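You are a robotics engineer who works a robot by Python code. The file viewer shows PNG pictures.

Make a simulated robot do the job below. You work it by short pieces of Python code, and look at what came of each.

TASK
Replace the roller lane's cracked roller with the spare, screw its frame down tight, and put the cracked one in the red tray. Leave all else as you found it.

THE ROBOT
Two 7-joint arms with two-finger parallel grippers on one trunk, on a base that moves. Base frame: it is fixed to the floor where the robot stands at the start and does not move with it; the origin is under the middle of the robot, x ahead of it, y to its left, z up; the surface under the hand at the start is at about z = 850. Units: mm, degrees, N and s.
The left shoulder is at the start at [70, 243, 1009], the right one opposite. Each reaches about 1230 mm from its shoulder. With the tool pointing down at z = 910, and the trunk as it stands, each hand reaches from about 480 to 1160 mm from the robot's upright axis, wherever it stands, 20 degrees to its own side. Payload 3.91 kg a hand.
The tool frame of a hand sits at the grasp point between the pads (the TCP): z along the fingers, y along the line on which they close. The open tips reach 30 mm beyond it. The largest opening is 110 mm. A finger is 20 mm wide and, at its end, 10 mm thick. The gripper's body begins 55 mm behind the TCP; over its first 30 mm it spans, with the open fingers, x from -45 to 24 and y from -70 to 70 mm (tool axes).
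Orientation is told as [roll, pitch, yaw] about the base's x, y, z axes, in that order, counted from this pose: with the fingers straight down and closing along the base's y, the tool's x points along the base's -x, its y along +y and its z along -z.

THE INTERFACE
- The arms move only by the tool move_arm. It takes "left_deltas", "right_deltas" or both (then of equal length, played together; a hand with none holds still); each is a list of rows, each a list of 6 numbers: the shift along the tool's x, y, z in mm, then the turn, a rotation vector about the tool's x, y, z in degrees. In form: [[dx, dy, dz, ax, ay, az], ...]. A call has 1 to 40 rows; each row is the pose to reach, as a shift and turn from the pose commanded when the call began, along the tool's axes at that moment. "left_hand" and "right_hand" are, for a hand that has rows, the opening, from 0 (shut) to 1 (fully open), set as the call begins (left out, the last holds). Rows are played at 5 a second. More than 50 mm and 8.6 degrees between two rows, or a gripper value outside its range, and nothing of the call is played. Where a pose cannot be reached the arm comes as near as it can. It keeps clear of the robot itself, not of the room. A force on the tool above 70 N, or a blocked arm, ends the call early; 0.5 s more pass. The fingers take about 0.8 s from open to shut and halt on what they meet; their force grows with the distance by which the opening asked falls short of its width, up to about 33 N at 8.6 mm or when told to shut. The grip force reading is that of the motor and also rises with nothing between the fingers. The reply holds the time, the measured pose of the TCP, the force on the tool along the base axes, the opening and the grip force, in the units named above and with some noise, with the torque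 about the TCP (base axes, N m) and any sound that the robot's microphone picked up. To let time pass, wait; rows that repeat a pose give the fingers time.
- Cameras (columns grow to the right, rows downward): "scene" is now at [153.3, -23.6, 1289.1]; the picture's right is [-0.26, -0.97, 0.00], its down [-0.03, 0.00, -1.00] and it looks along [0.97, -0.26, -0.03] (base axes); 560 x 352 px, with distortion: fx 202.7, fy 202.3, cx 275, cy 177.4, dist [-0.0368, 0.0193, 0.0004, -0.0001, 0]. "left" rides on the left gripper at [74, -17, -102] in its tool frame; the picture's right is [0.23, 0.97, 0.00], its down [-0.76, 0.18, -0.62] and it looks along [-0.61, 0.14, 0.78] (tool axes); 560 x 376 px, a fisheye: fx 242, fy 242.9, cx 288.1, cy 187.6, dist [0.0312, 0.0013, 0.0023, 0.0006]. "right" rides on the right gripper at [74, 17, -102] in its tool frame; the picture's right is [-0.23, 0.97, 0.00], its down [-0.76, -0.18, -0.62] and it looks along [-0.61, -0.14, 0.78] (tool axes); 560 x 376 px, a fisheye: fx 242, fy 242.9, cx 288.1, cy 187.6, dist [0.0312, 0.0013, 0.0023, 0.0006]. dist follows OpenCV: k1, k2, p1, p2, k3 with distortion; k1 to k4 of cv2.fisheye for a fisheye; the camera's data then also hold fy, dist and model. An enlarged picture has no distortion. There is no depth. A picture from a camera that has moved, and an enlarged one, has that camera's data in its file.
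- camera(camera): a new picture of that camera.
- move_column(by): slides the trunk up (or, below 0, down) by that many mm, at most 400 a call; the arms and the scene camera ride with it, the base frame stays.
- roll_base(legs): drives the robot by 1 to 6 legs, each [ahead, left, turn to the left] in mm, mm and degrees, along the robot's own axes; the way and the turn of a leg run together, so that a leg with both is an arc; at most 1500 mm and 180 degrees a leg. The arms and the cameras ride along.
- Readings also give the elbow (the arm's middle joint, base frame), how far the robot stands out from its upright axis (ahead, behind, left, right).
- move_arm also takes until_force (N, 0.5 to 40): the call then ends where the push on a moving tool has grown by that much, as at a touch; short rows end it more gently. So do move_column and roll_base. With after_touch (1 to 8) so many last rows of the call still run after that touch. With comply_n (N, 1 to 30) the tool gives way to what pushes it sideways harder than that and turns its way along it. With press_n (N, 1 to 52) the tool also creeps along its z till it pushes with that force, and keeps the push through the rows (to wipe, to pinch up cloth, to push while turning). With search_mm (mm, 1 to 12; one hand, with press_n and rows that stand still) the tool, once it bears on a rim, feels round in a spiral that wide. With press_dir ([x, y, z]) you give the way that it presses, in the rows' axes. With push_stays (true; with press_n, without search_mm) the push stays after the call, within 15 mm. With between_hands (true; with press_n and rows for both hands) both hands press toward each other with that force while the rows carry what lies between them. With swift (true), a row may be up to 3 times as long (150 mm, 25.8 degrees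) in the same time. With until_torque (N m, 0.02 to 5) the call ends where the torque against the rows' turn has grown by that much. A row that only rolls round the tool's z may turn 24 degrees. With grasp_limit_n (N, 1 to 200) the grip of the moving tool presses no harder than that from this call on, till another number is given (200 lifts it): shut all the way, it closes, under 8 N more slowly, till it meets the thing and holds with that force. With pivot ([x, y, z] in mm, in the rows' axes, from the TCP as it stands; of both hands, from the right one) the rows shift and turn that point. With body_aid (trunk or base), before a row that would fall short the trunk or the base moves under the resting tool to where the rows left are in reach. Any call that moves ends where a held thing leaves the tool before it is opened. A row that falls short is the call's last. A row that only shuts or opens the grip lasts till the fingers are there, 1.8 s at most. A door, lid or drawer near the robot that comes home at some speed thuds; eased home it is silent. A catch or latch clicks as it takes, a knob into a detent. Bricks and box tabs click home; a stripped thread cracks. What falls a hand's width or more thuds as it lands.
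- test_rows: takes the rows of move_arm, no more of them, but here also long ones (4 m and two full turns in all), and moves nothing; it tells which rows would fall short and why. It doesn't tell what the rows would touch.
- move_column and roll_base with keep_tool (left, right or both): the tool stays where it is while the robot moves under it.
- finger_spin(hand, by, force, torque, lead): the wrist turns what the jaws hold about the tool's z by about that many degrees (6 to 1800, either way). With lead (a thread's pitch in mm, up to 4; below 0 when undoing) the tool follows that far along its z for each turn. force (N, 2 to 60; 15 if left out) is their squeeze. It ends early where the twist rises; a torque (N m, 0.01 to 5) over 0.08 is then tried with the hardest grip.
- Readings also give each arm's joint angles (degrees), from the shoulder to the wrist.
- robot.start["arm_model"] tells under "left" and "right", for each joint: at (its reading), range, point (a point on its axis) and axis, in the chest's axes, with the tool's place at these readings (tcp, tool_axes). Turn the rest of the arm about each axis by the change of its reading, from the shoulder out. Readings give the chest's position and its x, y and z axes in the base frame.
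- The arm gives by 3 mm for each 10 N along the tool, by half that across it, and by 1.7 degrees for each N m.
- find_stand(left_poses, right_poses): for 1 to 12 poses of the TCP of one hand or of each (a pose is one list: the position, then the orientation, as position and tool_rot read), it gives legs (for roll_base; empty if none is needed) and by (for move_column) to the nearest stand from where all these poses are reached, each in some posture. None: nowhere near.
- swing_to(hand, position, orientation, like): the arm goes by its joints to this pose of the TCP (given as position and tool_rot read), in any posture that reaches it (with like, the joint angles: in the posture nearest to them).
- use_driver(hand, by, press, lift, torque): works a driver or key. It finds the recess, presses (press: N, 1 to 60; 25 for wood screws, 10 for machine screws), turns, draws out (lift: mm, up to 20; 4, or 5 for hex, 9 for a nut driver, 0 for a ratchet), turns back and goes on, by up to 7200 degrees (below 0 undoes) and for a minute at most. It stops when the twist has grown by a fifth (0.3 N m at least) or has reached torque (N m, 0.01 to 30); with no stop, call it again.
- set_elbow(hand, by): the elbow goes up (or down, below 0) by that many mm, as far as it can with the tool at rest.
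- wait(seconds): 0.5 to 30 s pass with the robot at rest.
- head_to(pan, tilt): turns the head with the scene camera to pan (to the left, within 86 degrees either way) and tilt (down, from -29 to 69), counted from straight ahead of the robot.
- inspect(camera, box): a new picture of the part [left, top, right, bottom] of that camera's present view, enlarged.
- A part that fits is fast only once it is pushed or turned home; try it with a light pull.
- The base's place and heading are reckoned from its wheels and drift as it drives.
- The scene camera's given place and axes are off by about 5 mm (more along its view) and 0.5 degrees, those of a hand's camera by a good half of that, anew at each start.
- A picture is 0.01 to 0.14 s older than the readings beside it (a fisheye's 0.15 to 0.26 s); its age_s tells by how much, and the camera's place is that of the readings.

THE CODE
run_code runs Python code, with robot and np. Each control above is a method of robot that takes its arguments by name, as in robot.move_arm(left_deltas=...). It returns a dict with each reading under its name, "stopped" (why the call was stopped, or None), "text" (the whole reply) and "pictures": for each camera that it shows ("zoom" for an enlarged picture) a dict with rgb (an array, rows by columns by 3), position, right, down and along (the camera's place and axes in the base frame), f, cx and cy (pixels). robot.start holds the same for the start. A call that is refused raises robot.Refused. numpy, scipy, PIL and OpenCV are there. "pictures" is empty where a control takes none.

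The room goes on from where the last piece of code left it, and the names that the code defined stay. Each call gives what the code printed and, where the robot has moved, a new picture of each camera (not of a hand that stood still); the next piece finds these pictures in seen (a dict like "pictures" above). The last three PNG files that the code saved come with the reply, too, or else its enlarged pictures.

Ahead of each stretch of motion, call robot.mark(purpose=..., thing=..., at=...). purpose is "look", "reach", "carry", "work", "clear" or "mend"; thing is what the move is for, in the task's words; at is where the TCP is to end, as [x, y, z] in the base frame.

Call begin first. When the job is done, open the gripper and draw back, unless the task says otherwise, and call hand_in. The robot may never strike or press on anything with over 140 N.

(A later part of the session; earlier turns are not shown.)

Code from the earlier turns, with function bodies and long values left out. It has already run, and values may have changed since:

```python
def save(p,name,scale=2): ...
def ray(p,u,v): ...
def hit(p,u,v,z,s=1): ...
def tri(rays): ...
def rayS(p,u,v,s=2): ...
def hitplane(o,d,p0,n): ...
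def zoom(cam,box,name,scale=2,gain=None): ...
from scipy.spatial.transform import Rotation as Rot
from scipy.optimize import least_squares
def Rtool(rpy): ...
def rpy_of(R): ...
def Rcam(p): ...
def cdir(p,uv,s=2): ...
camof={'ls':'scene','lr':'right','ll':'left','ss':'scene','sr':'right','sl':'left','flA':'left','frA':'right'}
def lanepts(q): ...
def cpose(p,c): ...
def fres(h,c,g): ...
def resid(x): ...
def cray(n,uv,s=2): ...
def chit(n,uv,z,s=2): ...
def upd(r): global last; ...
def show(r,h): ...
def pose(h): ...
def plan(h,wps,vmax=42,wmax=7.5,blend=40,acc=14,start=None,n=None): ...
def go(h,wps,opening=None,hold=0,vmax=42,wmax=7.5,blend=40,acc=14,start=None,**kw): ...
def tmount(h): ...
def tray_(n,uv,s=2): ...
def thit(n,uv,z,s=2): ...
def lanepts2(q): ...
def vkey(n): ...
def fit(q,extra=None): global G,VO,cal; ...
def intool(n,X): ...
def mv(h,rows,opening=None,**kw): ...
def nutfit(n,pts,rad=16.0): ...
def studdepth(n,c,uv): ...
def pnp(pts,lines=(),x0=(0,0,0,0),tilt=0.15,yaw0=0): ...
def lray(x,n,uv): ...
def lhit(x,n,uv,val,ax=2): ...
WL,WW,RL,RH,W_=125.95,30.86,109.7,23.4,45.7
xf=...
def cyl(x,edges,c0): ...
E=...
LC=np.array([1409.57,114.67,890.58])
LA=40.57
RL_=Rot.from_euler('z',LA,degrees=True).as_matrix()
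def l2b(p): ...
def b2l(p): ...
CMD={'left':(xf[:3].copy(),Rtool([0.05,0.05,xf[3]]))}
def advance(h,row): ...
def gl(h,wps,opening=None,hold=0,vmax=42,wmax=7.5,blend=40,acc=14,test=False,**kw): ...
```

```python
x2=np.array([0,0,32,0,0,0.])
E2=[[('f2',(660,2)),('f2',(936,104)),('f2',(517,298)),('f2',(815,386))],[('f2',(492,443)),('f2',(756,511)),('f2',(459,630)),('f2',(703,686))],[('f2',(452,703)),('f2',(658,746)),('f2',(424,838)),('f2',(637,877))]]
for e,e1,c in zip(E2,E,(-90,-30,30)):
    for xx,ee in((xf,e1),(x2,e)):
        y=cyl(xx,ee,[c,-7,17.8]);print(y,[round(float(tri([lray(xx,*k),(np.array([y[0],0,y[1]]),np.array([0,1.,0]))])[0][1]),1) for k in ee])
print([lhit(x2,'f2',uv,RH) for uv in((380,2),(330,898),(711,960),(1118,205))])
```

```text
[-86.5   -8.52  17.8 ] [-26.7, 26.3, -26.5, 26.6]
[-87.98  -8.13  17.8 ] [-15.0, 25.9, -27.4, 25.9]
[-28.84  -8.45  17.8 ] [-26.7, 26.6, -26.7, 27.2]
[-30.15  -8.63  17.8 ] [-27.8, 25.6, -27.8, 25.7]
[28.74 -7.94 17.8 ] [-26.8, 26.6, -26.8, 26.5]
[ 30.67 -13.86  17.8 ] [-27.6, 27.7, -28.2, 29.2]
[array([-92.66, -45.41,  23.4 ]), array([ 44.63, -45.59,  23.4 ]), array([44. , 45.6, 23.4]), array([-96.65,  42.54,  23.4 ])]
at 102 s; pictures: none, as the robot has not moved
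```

```python
CMD['left']=(np.array([1.3,1.0,32]),CMD['left'][1])
robot.mark(purpose="carry",thing="roller lane's frame (set aside)",at=l2b([1.3,140,-3]))
pre=[[0,-.7,-1.5,0,0,0],[0,-1,-6,0,0,0],[0,-1,-13,0,0,0],[0,-1,-22,0,0,0]]
st=(np.array([1.3,0,54.]),CMD['left'][1])
rows=plan('left',[([1.3,0,85],0),([1.3,140,85],0),([1.3,140,6],0)],vmax=28,acc=14,blend=[20,45],start=st)
rows=pre+[list(np.array(r_)+pre[-1]) for r_ in rows];print(np.array(rows)[:,:3])
r=mv('left',rows);advance('left',rows[-1]);print(CMD['left'][0],b2l(r['left_position']))
p=zoom('scene',[225,120,335,195],'fs3');camof['fs3']='scene'
```

```text
[[  0.    -0.7   -1.5 ]
 [  0.    -1.    -6.  ]
 [  0.    -1.   -13.  ]
 [  0.    -1.   -22.  ]
 [  0.    -1.   -27.93]
 [  0.     0.83 -45.42]
 [  0.    23.93 -53.  ]
 [  0.    49.7  -53.  ]
 [  0.    75.47 -53.  ]
 [  0.   101.23 -52.69]
 [  0.   125.44 -44.88]
 [ -0.   138.18 -23.27]
 [ -0.   139.     2.28]
 [ -0.   139.    20.07]
 [ -0.   139.    26.  ]]
t 106.5 stopped: None
  position [1320.9, 222.1, 895.4]
  tool_rot [-0.1, 0.0, 40.7]
  ft_force [0.2, 0.4, -2.7]
  moment [0.01, 0.04, -0.04]
  opening 91.3
  grasp_force 33.0
  joint angles [59.9, 43.1, -81.8, 104.6, 65.1, -82.9, 122.7]
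  elbow [1203.0, 707.2, 1166.1]
  | left joints allow a turn about the tool's z of: [300.0, -50.0]
  | chest position: [606.0, 310.7, 1373.1]
[  1.3 140.    6. ] [  2.52 139.27   4.82]
fs3 (350, 560, 3) 939.5 [ 730.4  277.2 1571.8]
at 107 s; pictures: scene, left, fs3.png
```

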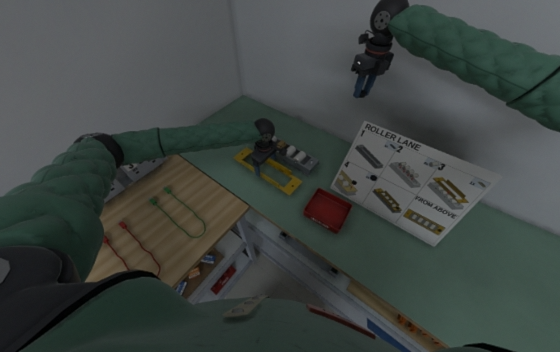

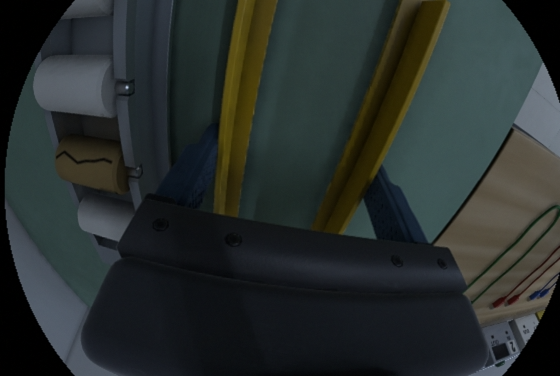

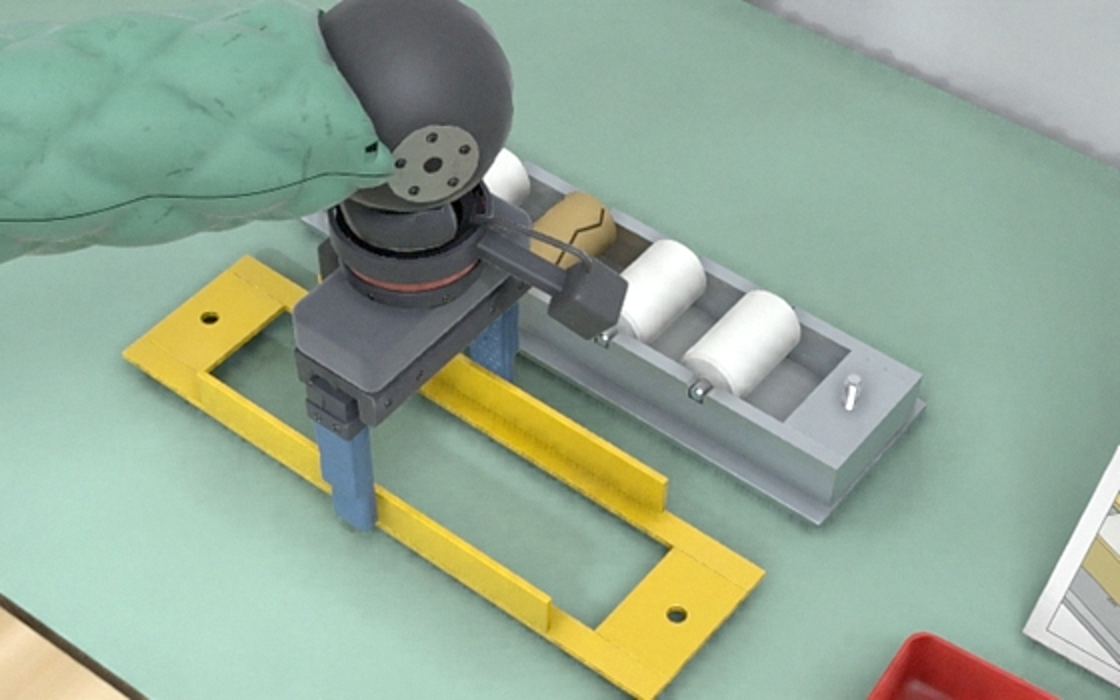

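```python
p=zoom('left',[380,0,470,70],'fh0');camof['fh0']='left'
p=zoom('left',[150,5,430,250],'fh1');camof['fh1']='left'
r=mv('left',[[0,0,z,0,0,0] for z in (3,5.5,7.5,9.5,11.5,13.5)],until_force=4)
print(b2l(r['left_position']))
```

```text
fh0 (560, 560, 3) 744.6 [1275.   160.7  997.6]
fh1 (560, 560, 3) 348.3 [1275.   160.7  997.6]
t 108.4 stopped: stopped in row 6 (left hand): the force on the tool changed by as much as was asked; the commanded pose now lies on the row's line, as far along as the tool got
  position [1319.2, 220.7, 885.4]
  tool_rot [-0.1, 0.0, 40.7]
  ft_force [-0.8, 0.4, -0.7]
  moment [0.17, -0.3, 0.09]
  opening 91.3
  grasp_force 33.6
  joint angles [59.2, 42.9, -81.9, 104.0, 64.5, -82.3, 122.4]
  elbow [1200.9, 706.6, 1162.6]
  | left joints allow a turn about the tool's z of: [300.0, -80.0]
  | chest position: [606.1, 310.6, 1373.1]
  | stopped in row 6 (left hand): the force on the tool changed by as much as was asked; the commanded pose now lies on the row's line, as far along as the tool got
[  0.31 139.32  -5.18]
at 108 s; pictures: scene, left, fh0.png, fh1.png
```

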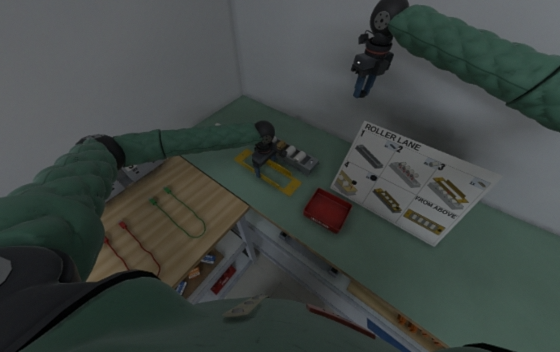

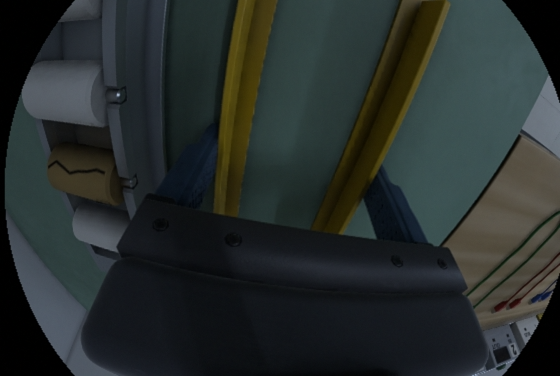

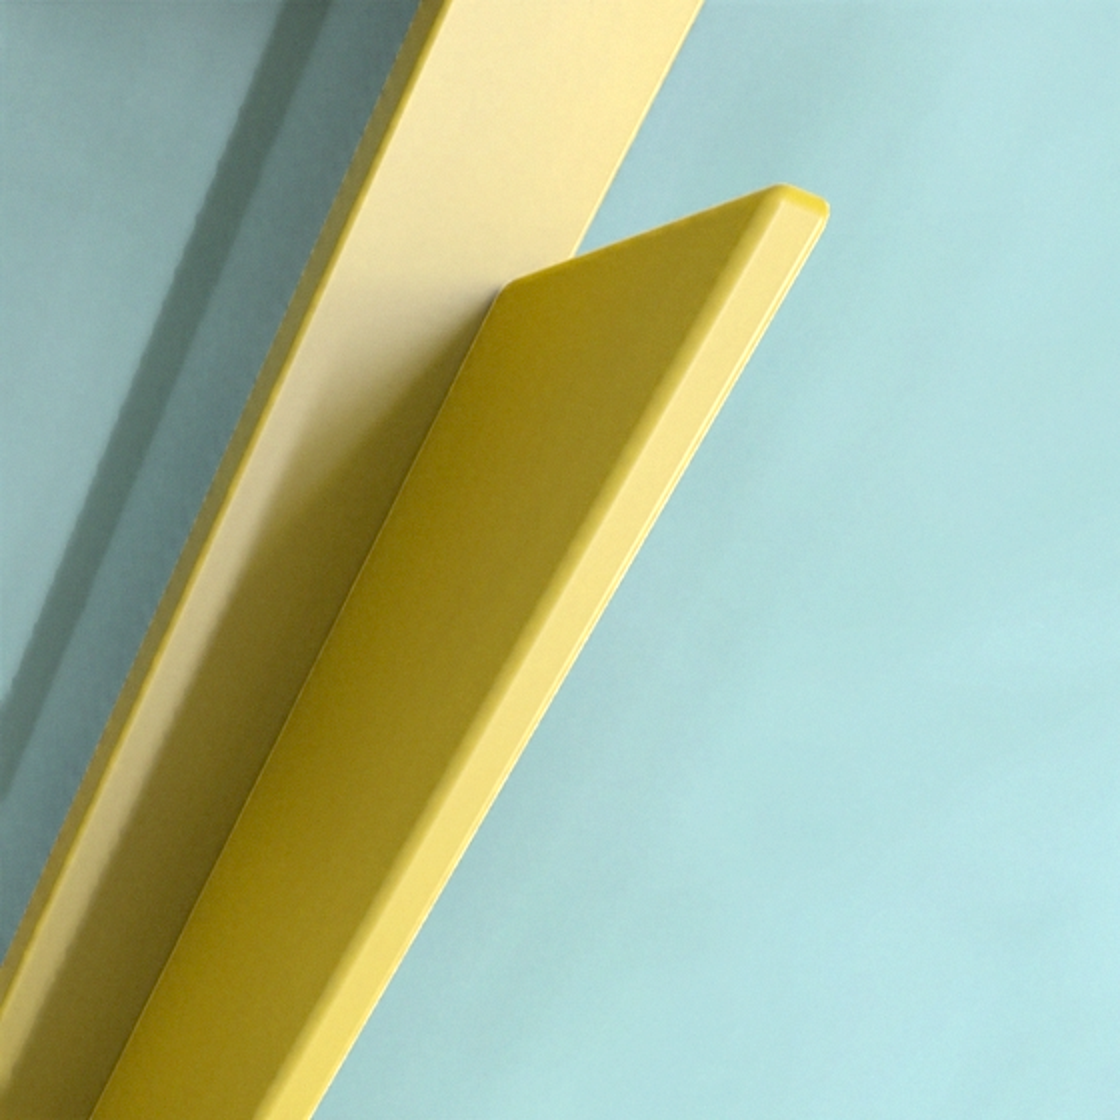

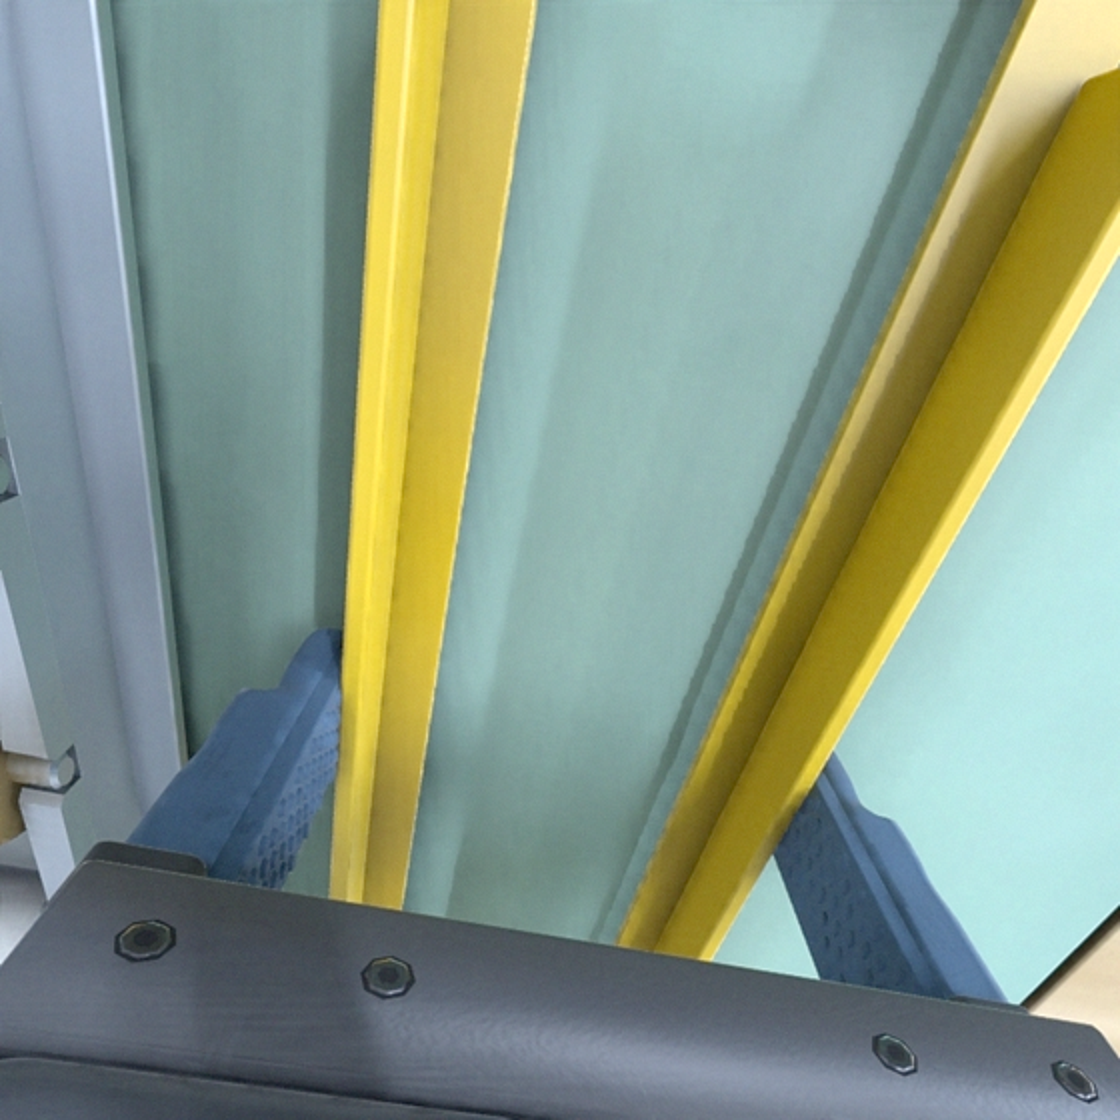

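```python
CMD['left']=(np.array([1.3,140,-4.3]),CMD['left'][1])
robot.mark(purpose="clear",thing="roller lane's frame",at=l2b([1.3,140,45]))
rows=[[0,0,z,0,0,0] for z in (0,0,0,-6,-22,-42)]
r=mv('left',rows,opening=106);advance('left',rows[-1])
robot.mark(purpose="reach",thing="cracked roller",at=l2b([29,0,12]))
r=gl('left',[([1.3,135,85],-5),([29,0,90],-90),([29,0,62],-90)],opening=46,blend=[35,25],wmax=8.2,hold=1)
p=zoom('left',[130,20,450,240],'c1');camof['c1']='left'
p=zoom('left',[235,70,345,180],'c1a');camof['c1a']='left'
```

```text
t 110.2 stopped: None
  position [1319.6, 221.6, 926.1]
  tool_rot [-0.1, 0.0, 40.7]
  ft_force [0.2, 1.4, 0.7]
  moment [-0.02, 0.0, -0.04]
  opening 106.6
  grasp_force 0.1
  joint angles [60.9, 43.7, -80.1, 106.3, 66.5, -85.3, 123.0]
  elbow [1206.1, 713.0, 1176.7]
  | left joints allow a turn about the tool's z of: [300.0, -50.0]
  | chest position: [605.5, 310.7, 1373.1]
t 113.6 stopped: None
  position [1431.9, 132.9, 952.7]
  tool_rot [0.0, 0.0, -49.3]
  ft_force [0.0, -1.0, 1.0]
  moment [0.0, 0.0, 0.01]
  opening 46.1
  grasp_force 0.1
  joint angles [71.6, 33.0, -86.5, 87.0, 74.4, -82.2, 25.8]
  elbow [1261.1, 605.5, 1229.4]
  | left joints allow a turn about the tool's z of: [190.0, -150.0]
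  | chest position: [606.2, 307.5, 1373.0]
  cmd [29.  0. 62.] [  0.   0. -90.] meas [28.82 -0.68 62.12] [  0.     0.   -89.87]
c1 (560, 560, 3) 303.0 [1369.1  178.5 1054.7]
c1a (560, 560, 3) 1121.1 [1369.1  178.5 1054.7]
at 114 s; pictures: scene, left, c1.png, c1a.png
```

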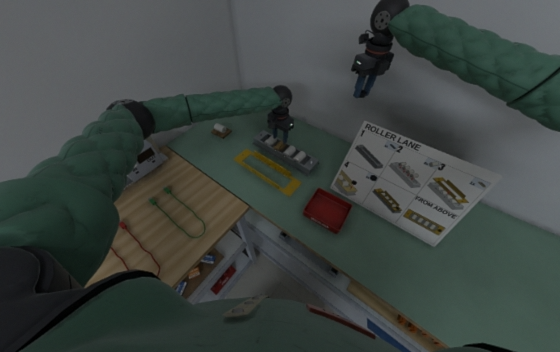

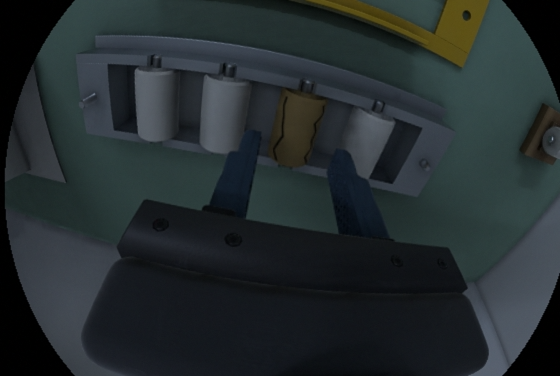

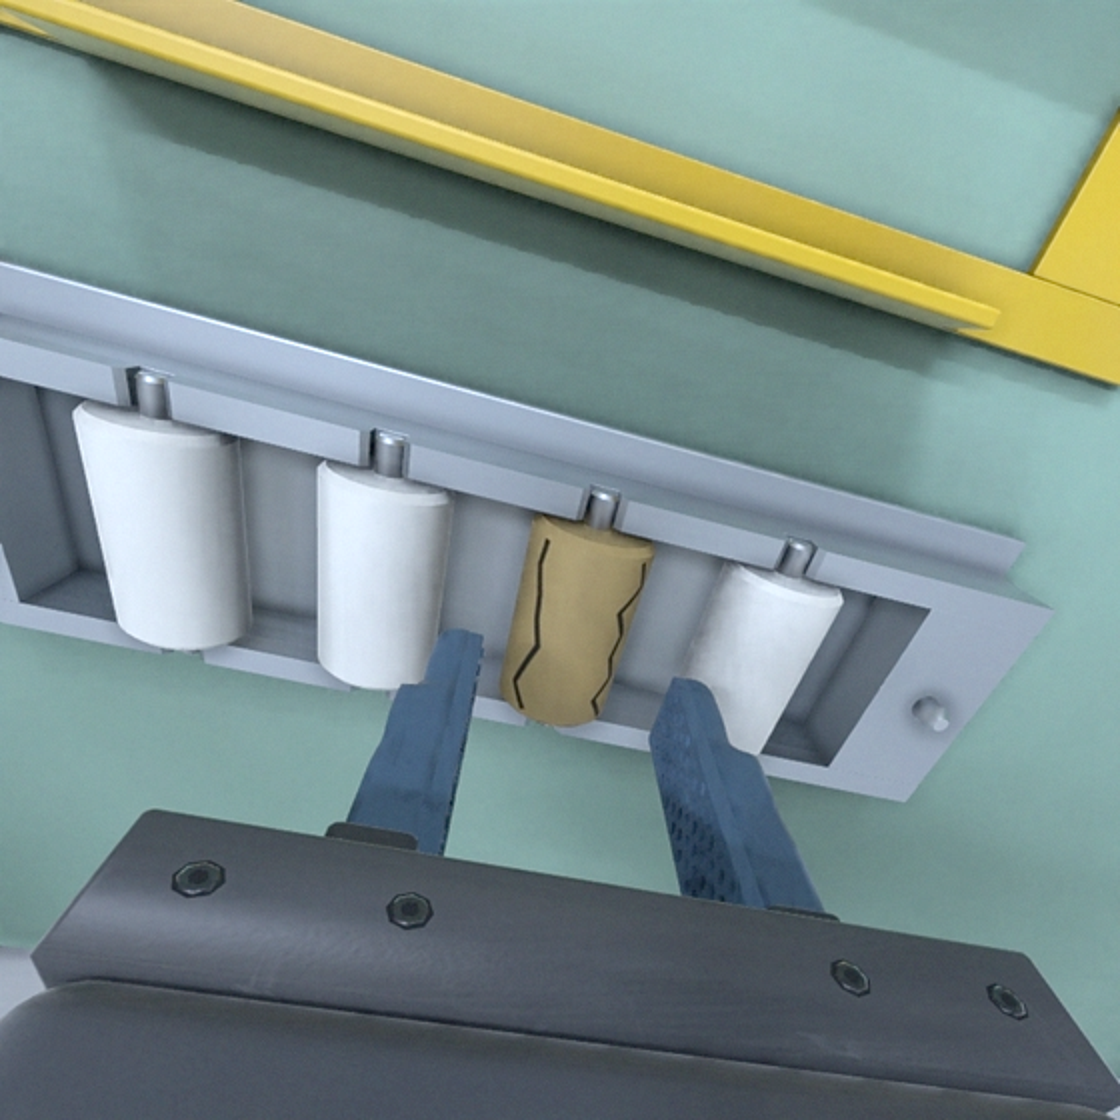

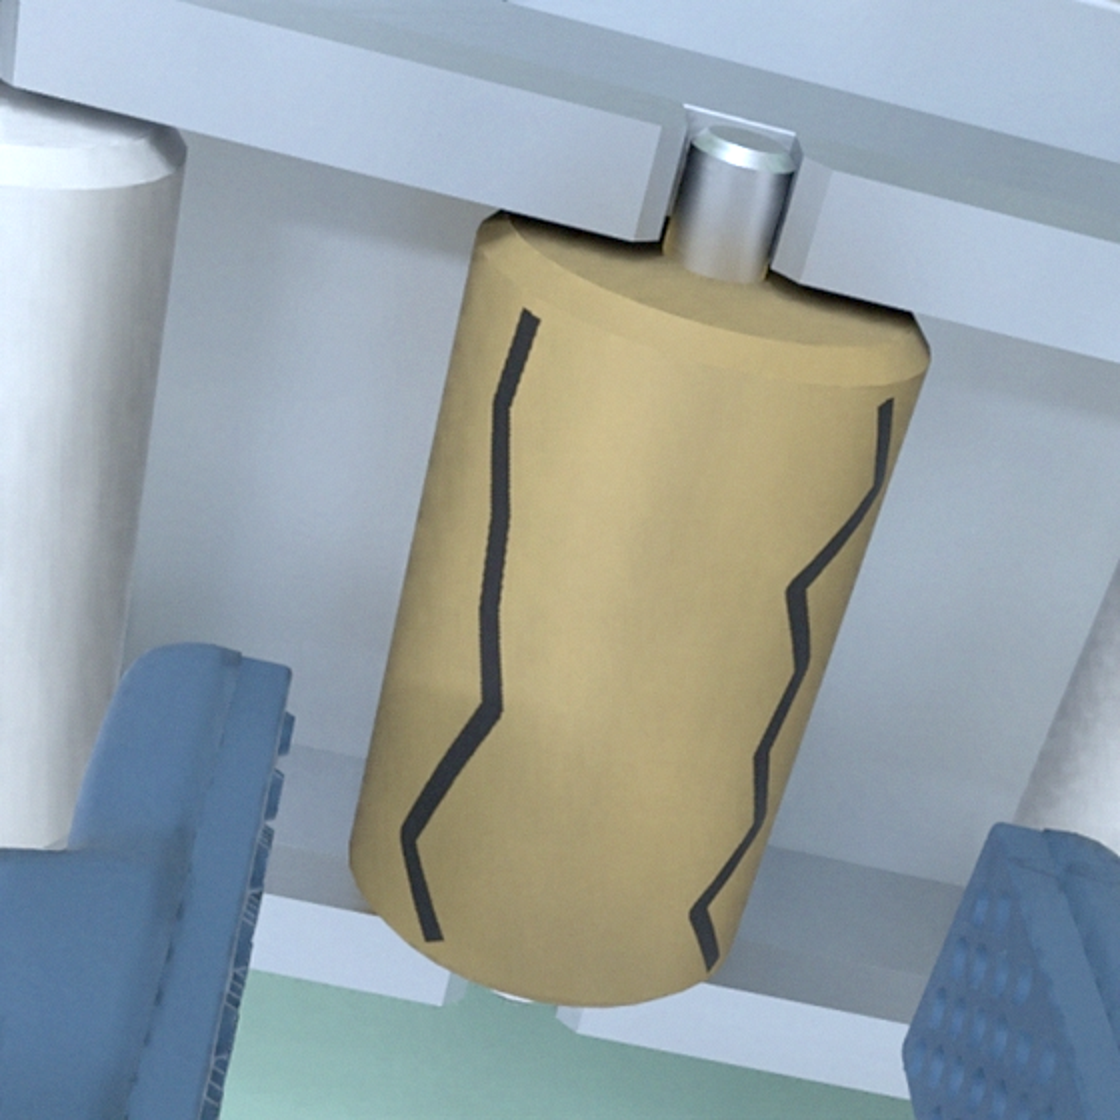

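```python
xc=np.array([29,0,62,-90,0,0.])
ptsC=[('c1a',(660,125)),('c1a',(636,237)),('c1a',(833,168)),('c1a',(800,280)),('c1a',(443,1005)),('c1a',(578,1034)),('c1a',(14,87)),('c1',(931,609)),('c1',(829,767)),('c1',(20,603)),('c1',(1054,610)),('c1',(905,802)),('c1',(113,366)),('c1',(168,379)),('c1',(362,429)),('c1',(410,444)),('c1',(584,488)),('c1',(627,500))]
for n,uv in ptsC: print(n,uv,lhit(xc,n,uv,-3))
Ec=[('c1a',(478,230)),('c1a',(349,858)),('c1a',(930,358)),('c1a',(722,958))]
y=cyl(xc,Ec,[29,-8,17.8]);print(y,[round(float(tri([lray(xc,*k),(np.array([y[0],0,y[1]]),np.array([0,1.,0]))])[0][1]),1) for k in Ec])
print(lhit(xc,'c1a',(748,138),-8.3),lhit(xc,'c1a',(685,105),-12),lhit(xc,'c1a',(795,133),-12))
```

```text
c1a (660, 125) [23.   38.87 -3.  ]
c1a (636, 237) [23.27 31.27 -3.  ]
c1a (833, 168) [35.6  38.98 -3.  ]
c1a (800, 280) [35.62 31.14 -3.  ]
c1a (443, 1005) [ 23.18 -36.71  -3.  ]
c1a (578, 1034) [ 35.78 -36.93  -3.  ]
c1a (14, 87) [-21.17  30.89  -3.  ]
c1 (931, 609) [129.51  30.92  -3.  ]
c1 (829, 767) [130.01 -28.35  -3.  ]
c1 (20, 603) [-128.95  -29.02   -3.  ]
c1 (1054, 610) [164.17  38.9   -3.  ]
c1 (905, 802) [165.   -36.45  -3.  ]
c1 (113, 366) [-90.32  39.14  -3.  ]
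c1 (168, 379) [-78.21  39.4   -3.  ]
c1 (362, 429) [-33.31  39.43  -3.  ]
c1 (410, 444) [-21.56  38.86  -3.  ]
c1 (584, 488) [23.11 39.06 -3.  ]
c1 (627, 500) [34.78 38.86 -3.  ]
[ 30.24 -11.89  17.8 ] [26.6, -29.3, 26.7, -29.0]
[29.89 38.36 -8.3 ] [ 25.25  38.67 -12.  ] [ 33.64  38.71 -12.  ]
at 114 s; pictures: none, as the robot has not moved
```

```python
r=gl('left',[([29.4,0.5,45],-90),([29.4,0.5,11.5],-90)],vmax=20,acc=8,blend=10,hold=1)
p=zoom('left',[205,70,375,235],'c2o');camof['c2o']='left'
r=mv('left',[[0]*6],opening=0)
p=zoom('left',[205,70,375,235],'c2');camof['c2']='left'
p=zoom('scene',[252,120,312,166],'cs2');camof['cs2']='scene'
```

```text
t 115.6 stopped: None
  position [1432.3, 133.9, 901.4]
  tool_rot [0.0, 0.0, -49.3]
  ft_force [0.4, -0.2, 0.0]
  moment [0.01, -0.01, -0.02]
  opening 46.1
  grasp_force 0.0
  joint angles [68.6, 31.9, -87.1, 84.1, 72.1, -79.4, 24.6]
  elbow [1250.8, 597.4, 1198.1]
  | left joints allow a turn about the tool's z of: [190.0, -150.0]
  | chest position: [606.0, 307.4, 1373.1]
  cmd [29.4  0.5 11.5] [  0.   0. -90.] meas [29.77 -0.18 10.82] [  0.     0.   -89.87]
c2o (560, 560, 3) 709.6 [1369.5  178.  1002.4]
t 116.7 stopped: None
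  position [1432.4, 133.5, 901.5]
  tool_rot [0.0, 0.0, -49.3]
  ft_force [0.2, -0.7, -1.2]
  moment [-0.03, -0.03, -0.02]
  opening 34.2
  grasp_force 33.0
  joint angles [68.6, 31.8, -87.1, 84.0, 72.2, -79.5, 24.6]
  elbow [1250.8, 597.4, 1198.1]
  | left joints allow a turn about the tool's z of: [190.0, -150.0]
  | chest position: [605.9, 307.3, 1373.1]
c2 (560, 560, 3) 709.6 [1369.6  177.6 1002.6]
cs2 (350, 560, 3) 1531.1 [ 731.1  275.7 1571.9]
at 117 s; pictures: scene, left, c2o.png, c2.png, cs2.png
```

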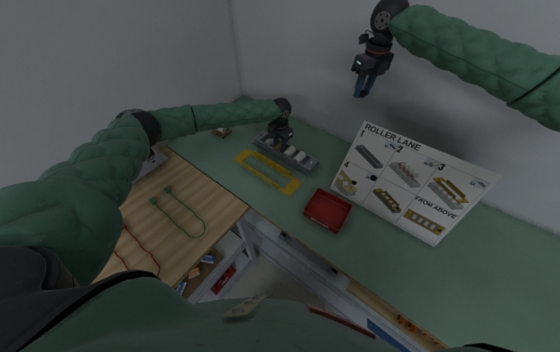

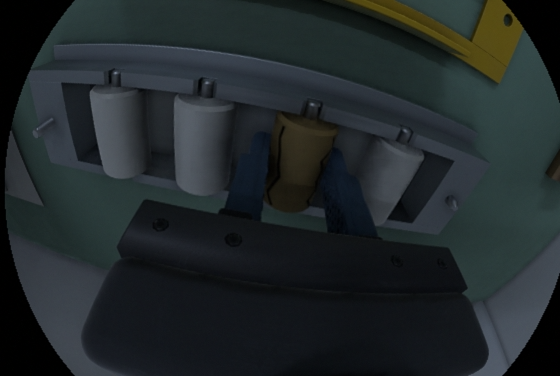

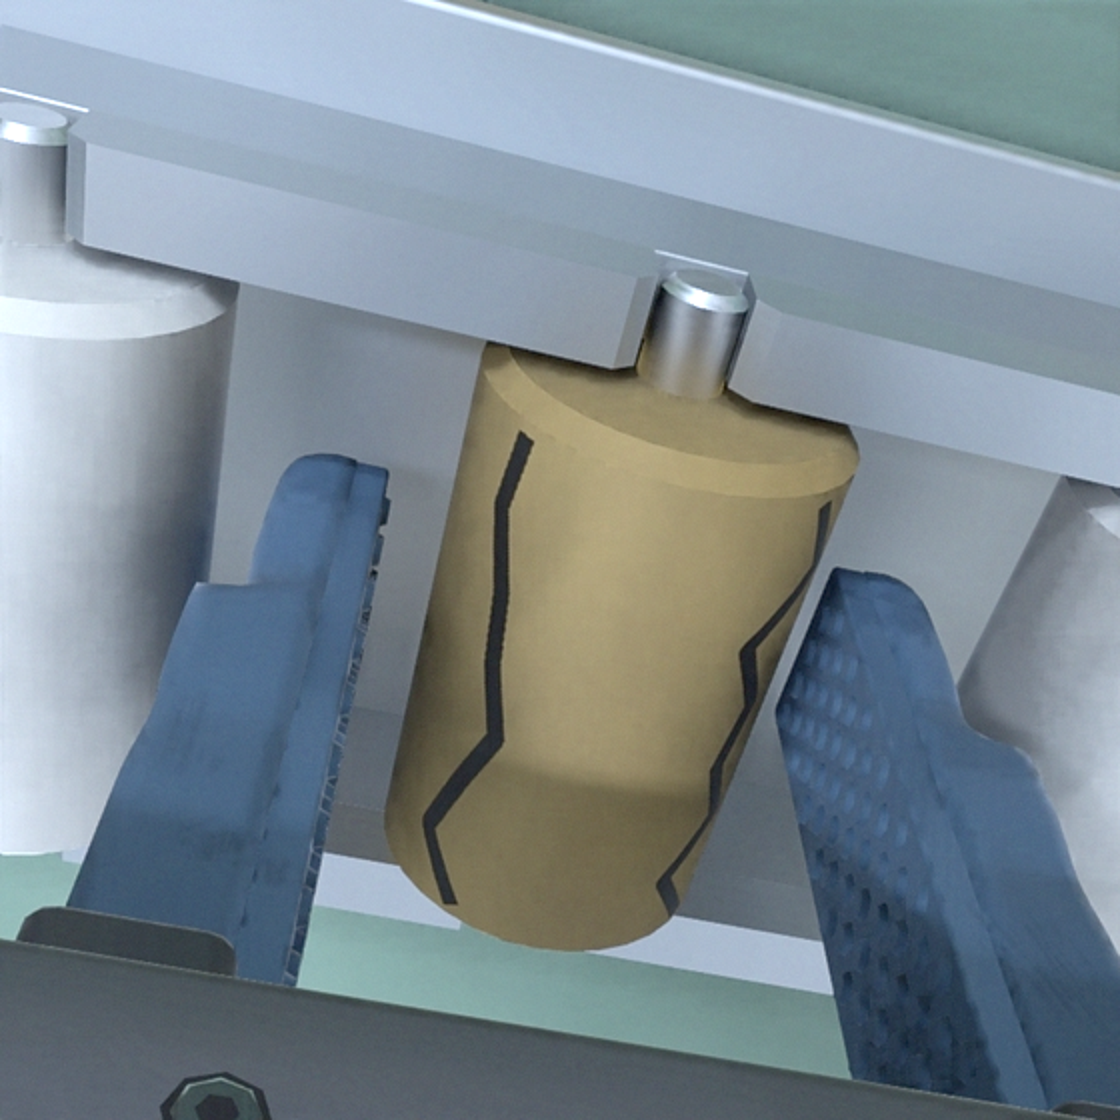

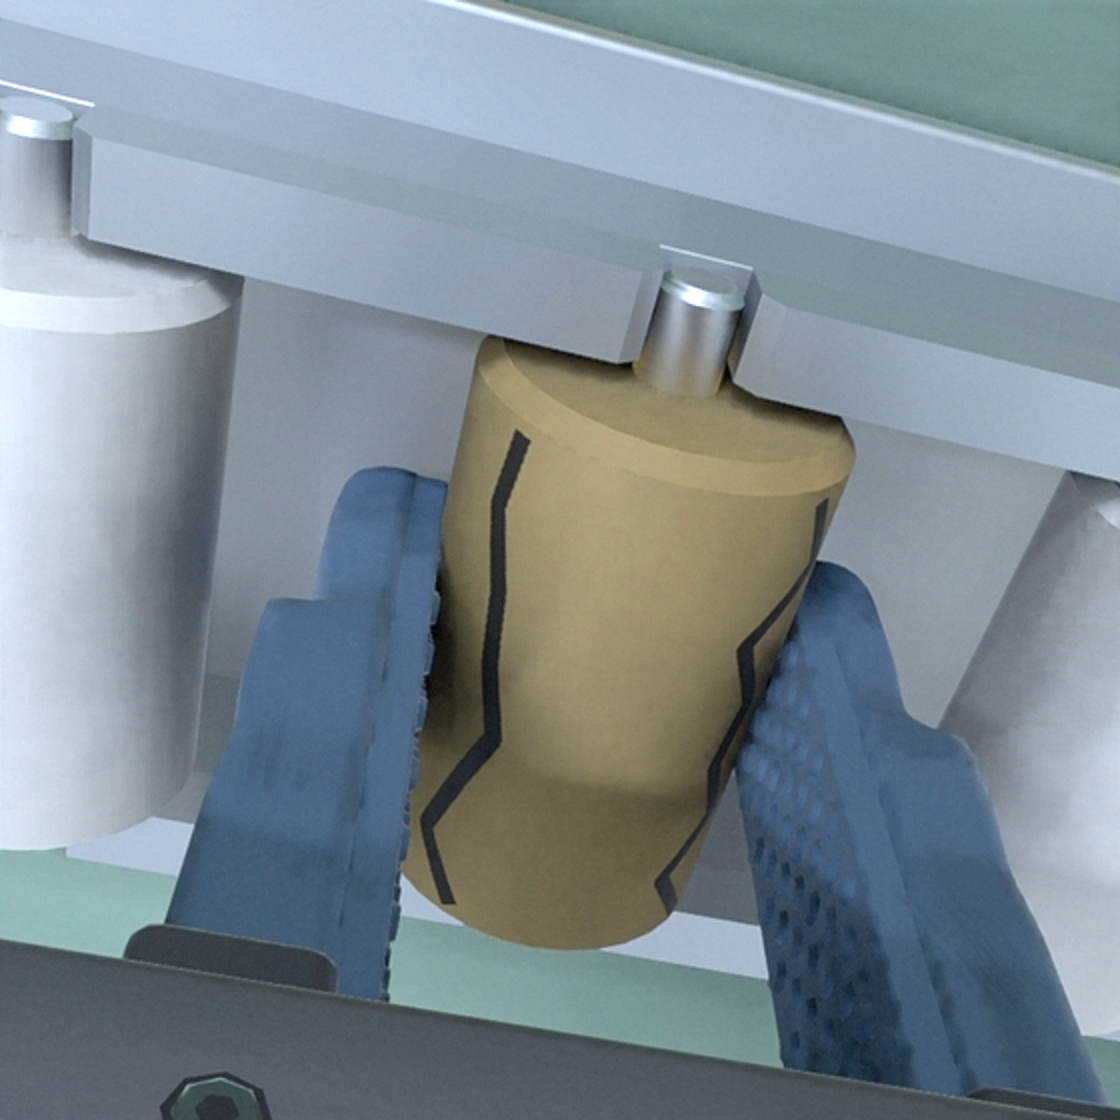

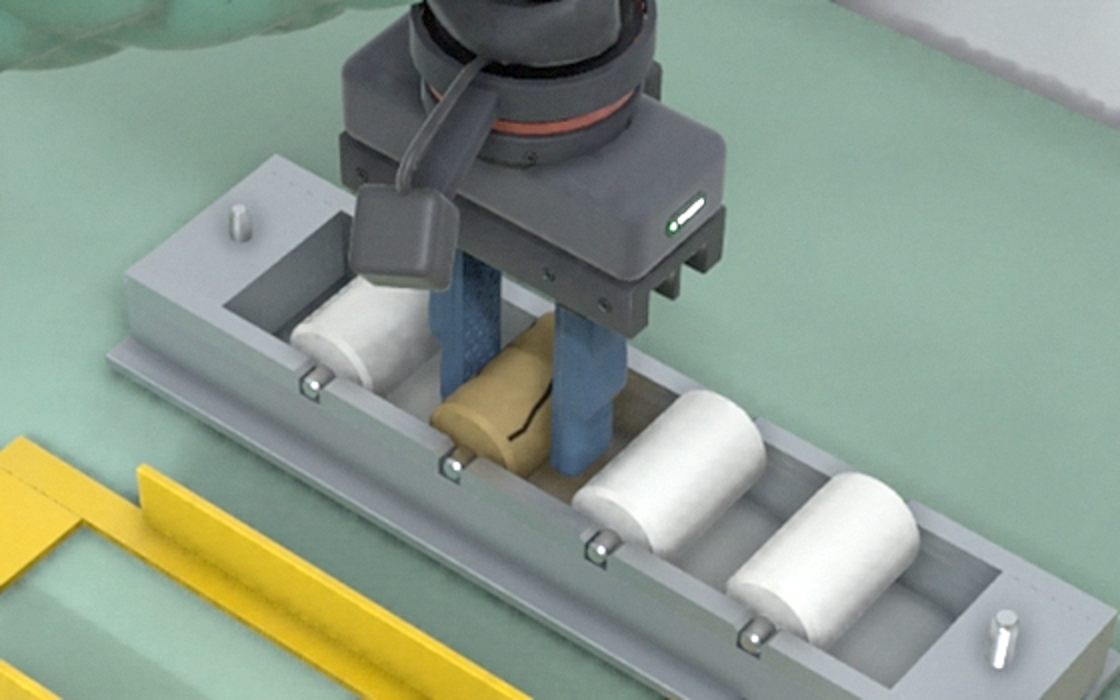

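```python
p=zoom('scene',[292,180,362,238],'ts');camof['ts']='scene'
p=zoom('right',[175,120,265,205],'tr');camof['tr']='right'
for nm,o in dict(b1=dict(ss=(594,548),sl=(466,244),sr=(706,937)),b2=dict(ss=(834,372),sl=(158,609),sr=(611,1045)),b3=dict(ss=(255,401),sl=(956,597),sr=(809,961)),b1b=dict(ss=(605,597),sl=(459,210)),ax=dict(ss=(661,362),sl=(355,520),sr=(691,998))).items():
    X,e=tri([cray(n,uv) for n,uv in o.items()]);print(nm,X,b2l(X),e)
print(b2l(chit('sl',(641,931),863)),b2l(chit('sl',(466,244),863)),b2l(chit('sl',(158,609),863)),b2l(chit('sl',(956,597),863)))
```

```text
ts (350, 560, 3) 1210.6 [ 731.1  275.7 1571.9]
tr (560, 560, 3) 1339.5 [1384.9 -118.1 1326.9]
b1 [1572.03  406.24  862.86] [313.04 115.82 -27.72] [0.78, 0.91, 0.79]
b2 [1621.46  358.71  863.86] [319.68  47.57 -26.72] [0.93, 1.56, 1.65]
b3 [1632.38  470.79  863.36] [400.86 125.6  -27.22] [1.25, 0.78, 0.55]
b1b [1569.81  406.3   854.3 ] [311.39 117.3  -36.28] [0.49, 0.49]
ax [1601.85  388.29  880.87] [324.01  82.79  -9.71] [1.78, 1.35, 1.29]
[407.81  56.2  -27.58] [312.28 116.56 -27.58] [318.45  48.03 -27.58] [400.26 125.22 -27.58]
at 117 s; pictures: ts.png, tr.png
```

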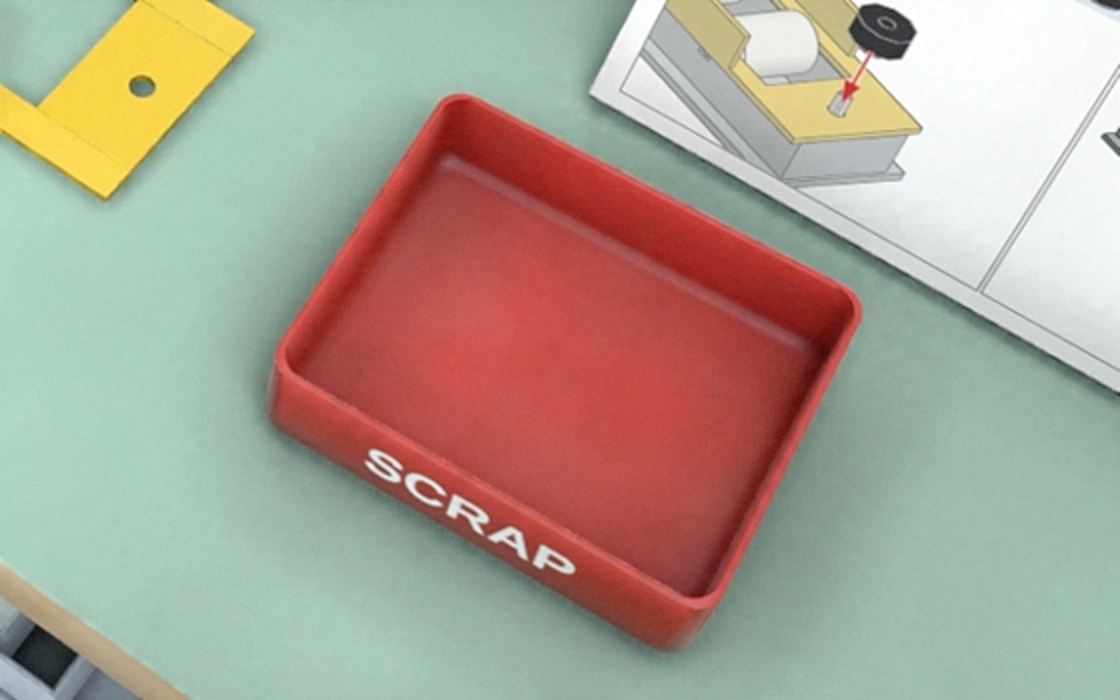

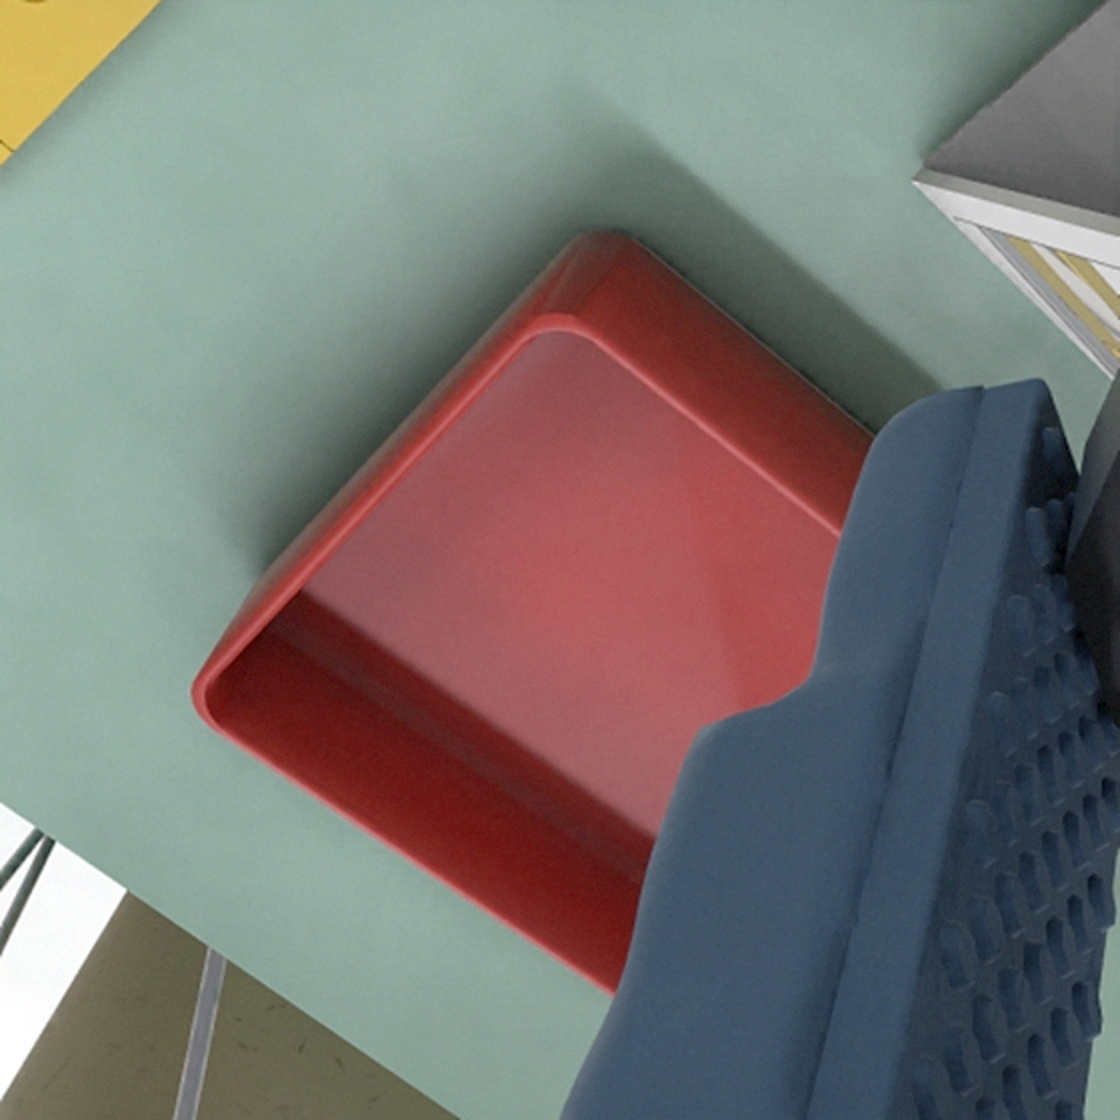

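```python
A=tri([cray('ts',(455,96)),cray('tr',(555,315))]);B=tri([cray('ts',(276,361)),cray('tr',(194,697))]);print(A,B)
zt=(A[0][2]+B[0][2])/2
cs=np.array([b2l(chit('ts',uv,zt)) for uv in((455,96),(860,303),(704,606),(276,361))]);tc=cs.mean(0);print(cs,tc)
assert abs(tc[0]+308)<20 and abs(tc[1]-130)<20
robot.mark(purpose="carry",thing="cracked roller to the red tray",at=l2b([tc[0],tc[1],2]))
r=gl('left',[([29.4,0.5,95],-90),([tc[0],tc[1],95],-90),([tc[0],tc[1],10],-90)],blend=[40,45],vmax=36,acc=10,test=True)
r=mv('left',[[0,0,z,0,0,0] for z in (3,6,8,10,12,14)],until_force=3)
print(b2l(r['left_position']))
```

```text
(array([1160.34,   25.35,  887.41]), [0.22, 0.22]) (array([1073.51,  111.46,  886.68]), [0.04, 0.04])
[[-247.53   93.93   -3.53]
 [-391.2    81.1    -3.53]
 [-401.62  203.89   -3.53]
 [-257.39  216.32   -3.53]] [-324.44  148.81   -3.53]
t 121.5 stopped: None
  position [1066.4, 16.9, 897.1]
  tool_rot [0.0, 0.1, -49.2]
  ft_force [0.4, -0.5, -1.0]
  moment [0.0, 0.0, 0.02]
  opening 34.2
  grasp_force 32.8
  joint angles [63.2, 19.5, -94.3, 111.3, 61.1, -87.2, 64.7]
  elbow [1231.6, 491.0, 1136.4]
  | left joints allow a turn about the tool's z of: [250.0, -130.0]
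  | chest position: [603.6, 307.2, 1373.6]
  cmd [-324.44  148.81   10.  ] [  0.   0. -90.] meas [-324.26  148.92    6.52] [  0.     0.1  -89.77]
t 122.8 stopped: stopped in row 4 (left hand): the force on the tool changed by as much as was asked; the commanded pose now lies on the row's line, as far along as the tool got
  position [1066.6, 15.9, 891.7]
  tool_rot [0.0, 0.1, -49.3]
  ft_force [0.0, 0.1, 0.3]
  moment [-0.01, 0.01, -0.03]
  opening 34.2
  grasp_force 32.6
  joint angles [62.8, 19.4, -94.4, 110.9, 60.7, -87.0, 64.6]
  elbow [1226.5, 490.0, 1132.5]
  | left joints allow a turn about the tool's z of: [250.0, -130.0]
  | chest position: [603.8, 307.1, 1373.6]
  | stopped in row 4 (left hand): the force on the tool changed by as much as was asked; the commanded pose now lies on the row's line, as far along as the tool got
[-324.76  148.03    1.12]
at 123 s; pictures: scene, left
```

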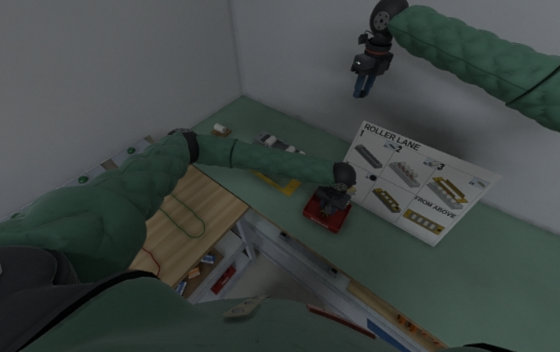

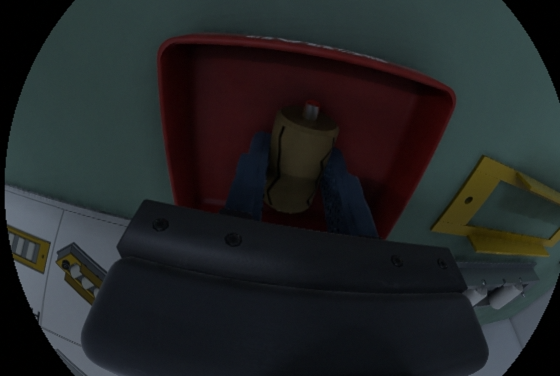

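```python
CMD['left']=(np.array([tc[0],tc[1],2.5]),CMD['left'][1])
robot.mark(purpose="clear",thing="cracked roller",at=l2b([tc[0],tc[1],2.5]))
r=mv('left',[[0]*6],opening=52)
robot.mark(purpose="reach",thing="spare roller",at=l2b([360,86.5,11]))
r=gl('left',[([tc[0],tc[1],105],-90),([360,86.5,105],5.5),([360,86.5,58],5.5)],blend=[45,45],vmax=46,acc=11,test=True,hold=1)
p=zoom('left',[225,55,365,195],'p1');camof['p1']='left'
p=zoom('scene',[225,120,365,238],'ps1');camof['ps1']='scene'
```

```text
t 123.4 stopped: None
  position [1066.5, 15.9, 891.4]
  tool_rot [0.0, 0.1, -49.4]
  ft_force [0.5, -0.3, 0.3]
  moment [-0.01, -0.03, 0.02]
  opening 52.1
  grasp_force 0.1
  joint angles [62.8, 19.4, -94.5, 110.8, 60.7, -87.0, 64.5]
  elbow [1226.5, 490.0, 1132.5]
  | left joints allow a turn about the tool's z of: [250.0, -130.0]
  | chest position: [603.6, 307.3, 1373.7]
t 128.9 stopped: None
  position [1624.9, 413.0, 951.0]
  tool_rot [-0.1, -0.2, 46.2]
  ft_force [-0.5, 0.3, 0.1]
  moment [0.0, -0.03, -0.02]
  opening 52.1
  grasp_force 0.1
  joint angles [67.1, 45.4, -74.9, 68.2, 75.2, -82.1, 88.4]
  elbow [1221.1, 722.2, 1227.4]
  | left joints allow a turn about the tool's z of: [260.0, -80.0]
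  | chest position: [606.4, 310.8, 1373.4]
  cmd [360.   86.5  58. ] [0.  0.  5.5] meas [357.59  86.57  60.42] [-0.1  -0.2   5.63]
p1 (560, 560, 3) 854.0 [1585.1  348.1 1052.4]
ps1 (350, 560, 3) 594.8 [ 731.8  278.2 1572. ]
at 129 s; pictures: scene, left, p1.png, ps1.png
```

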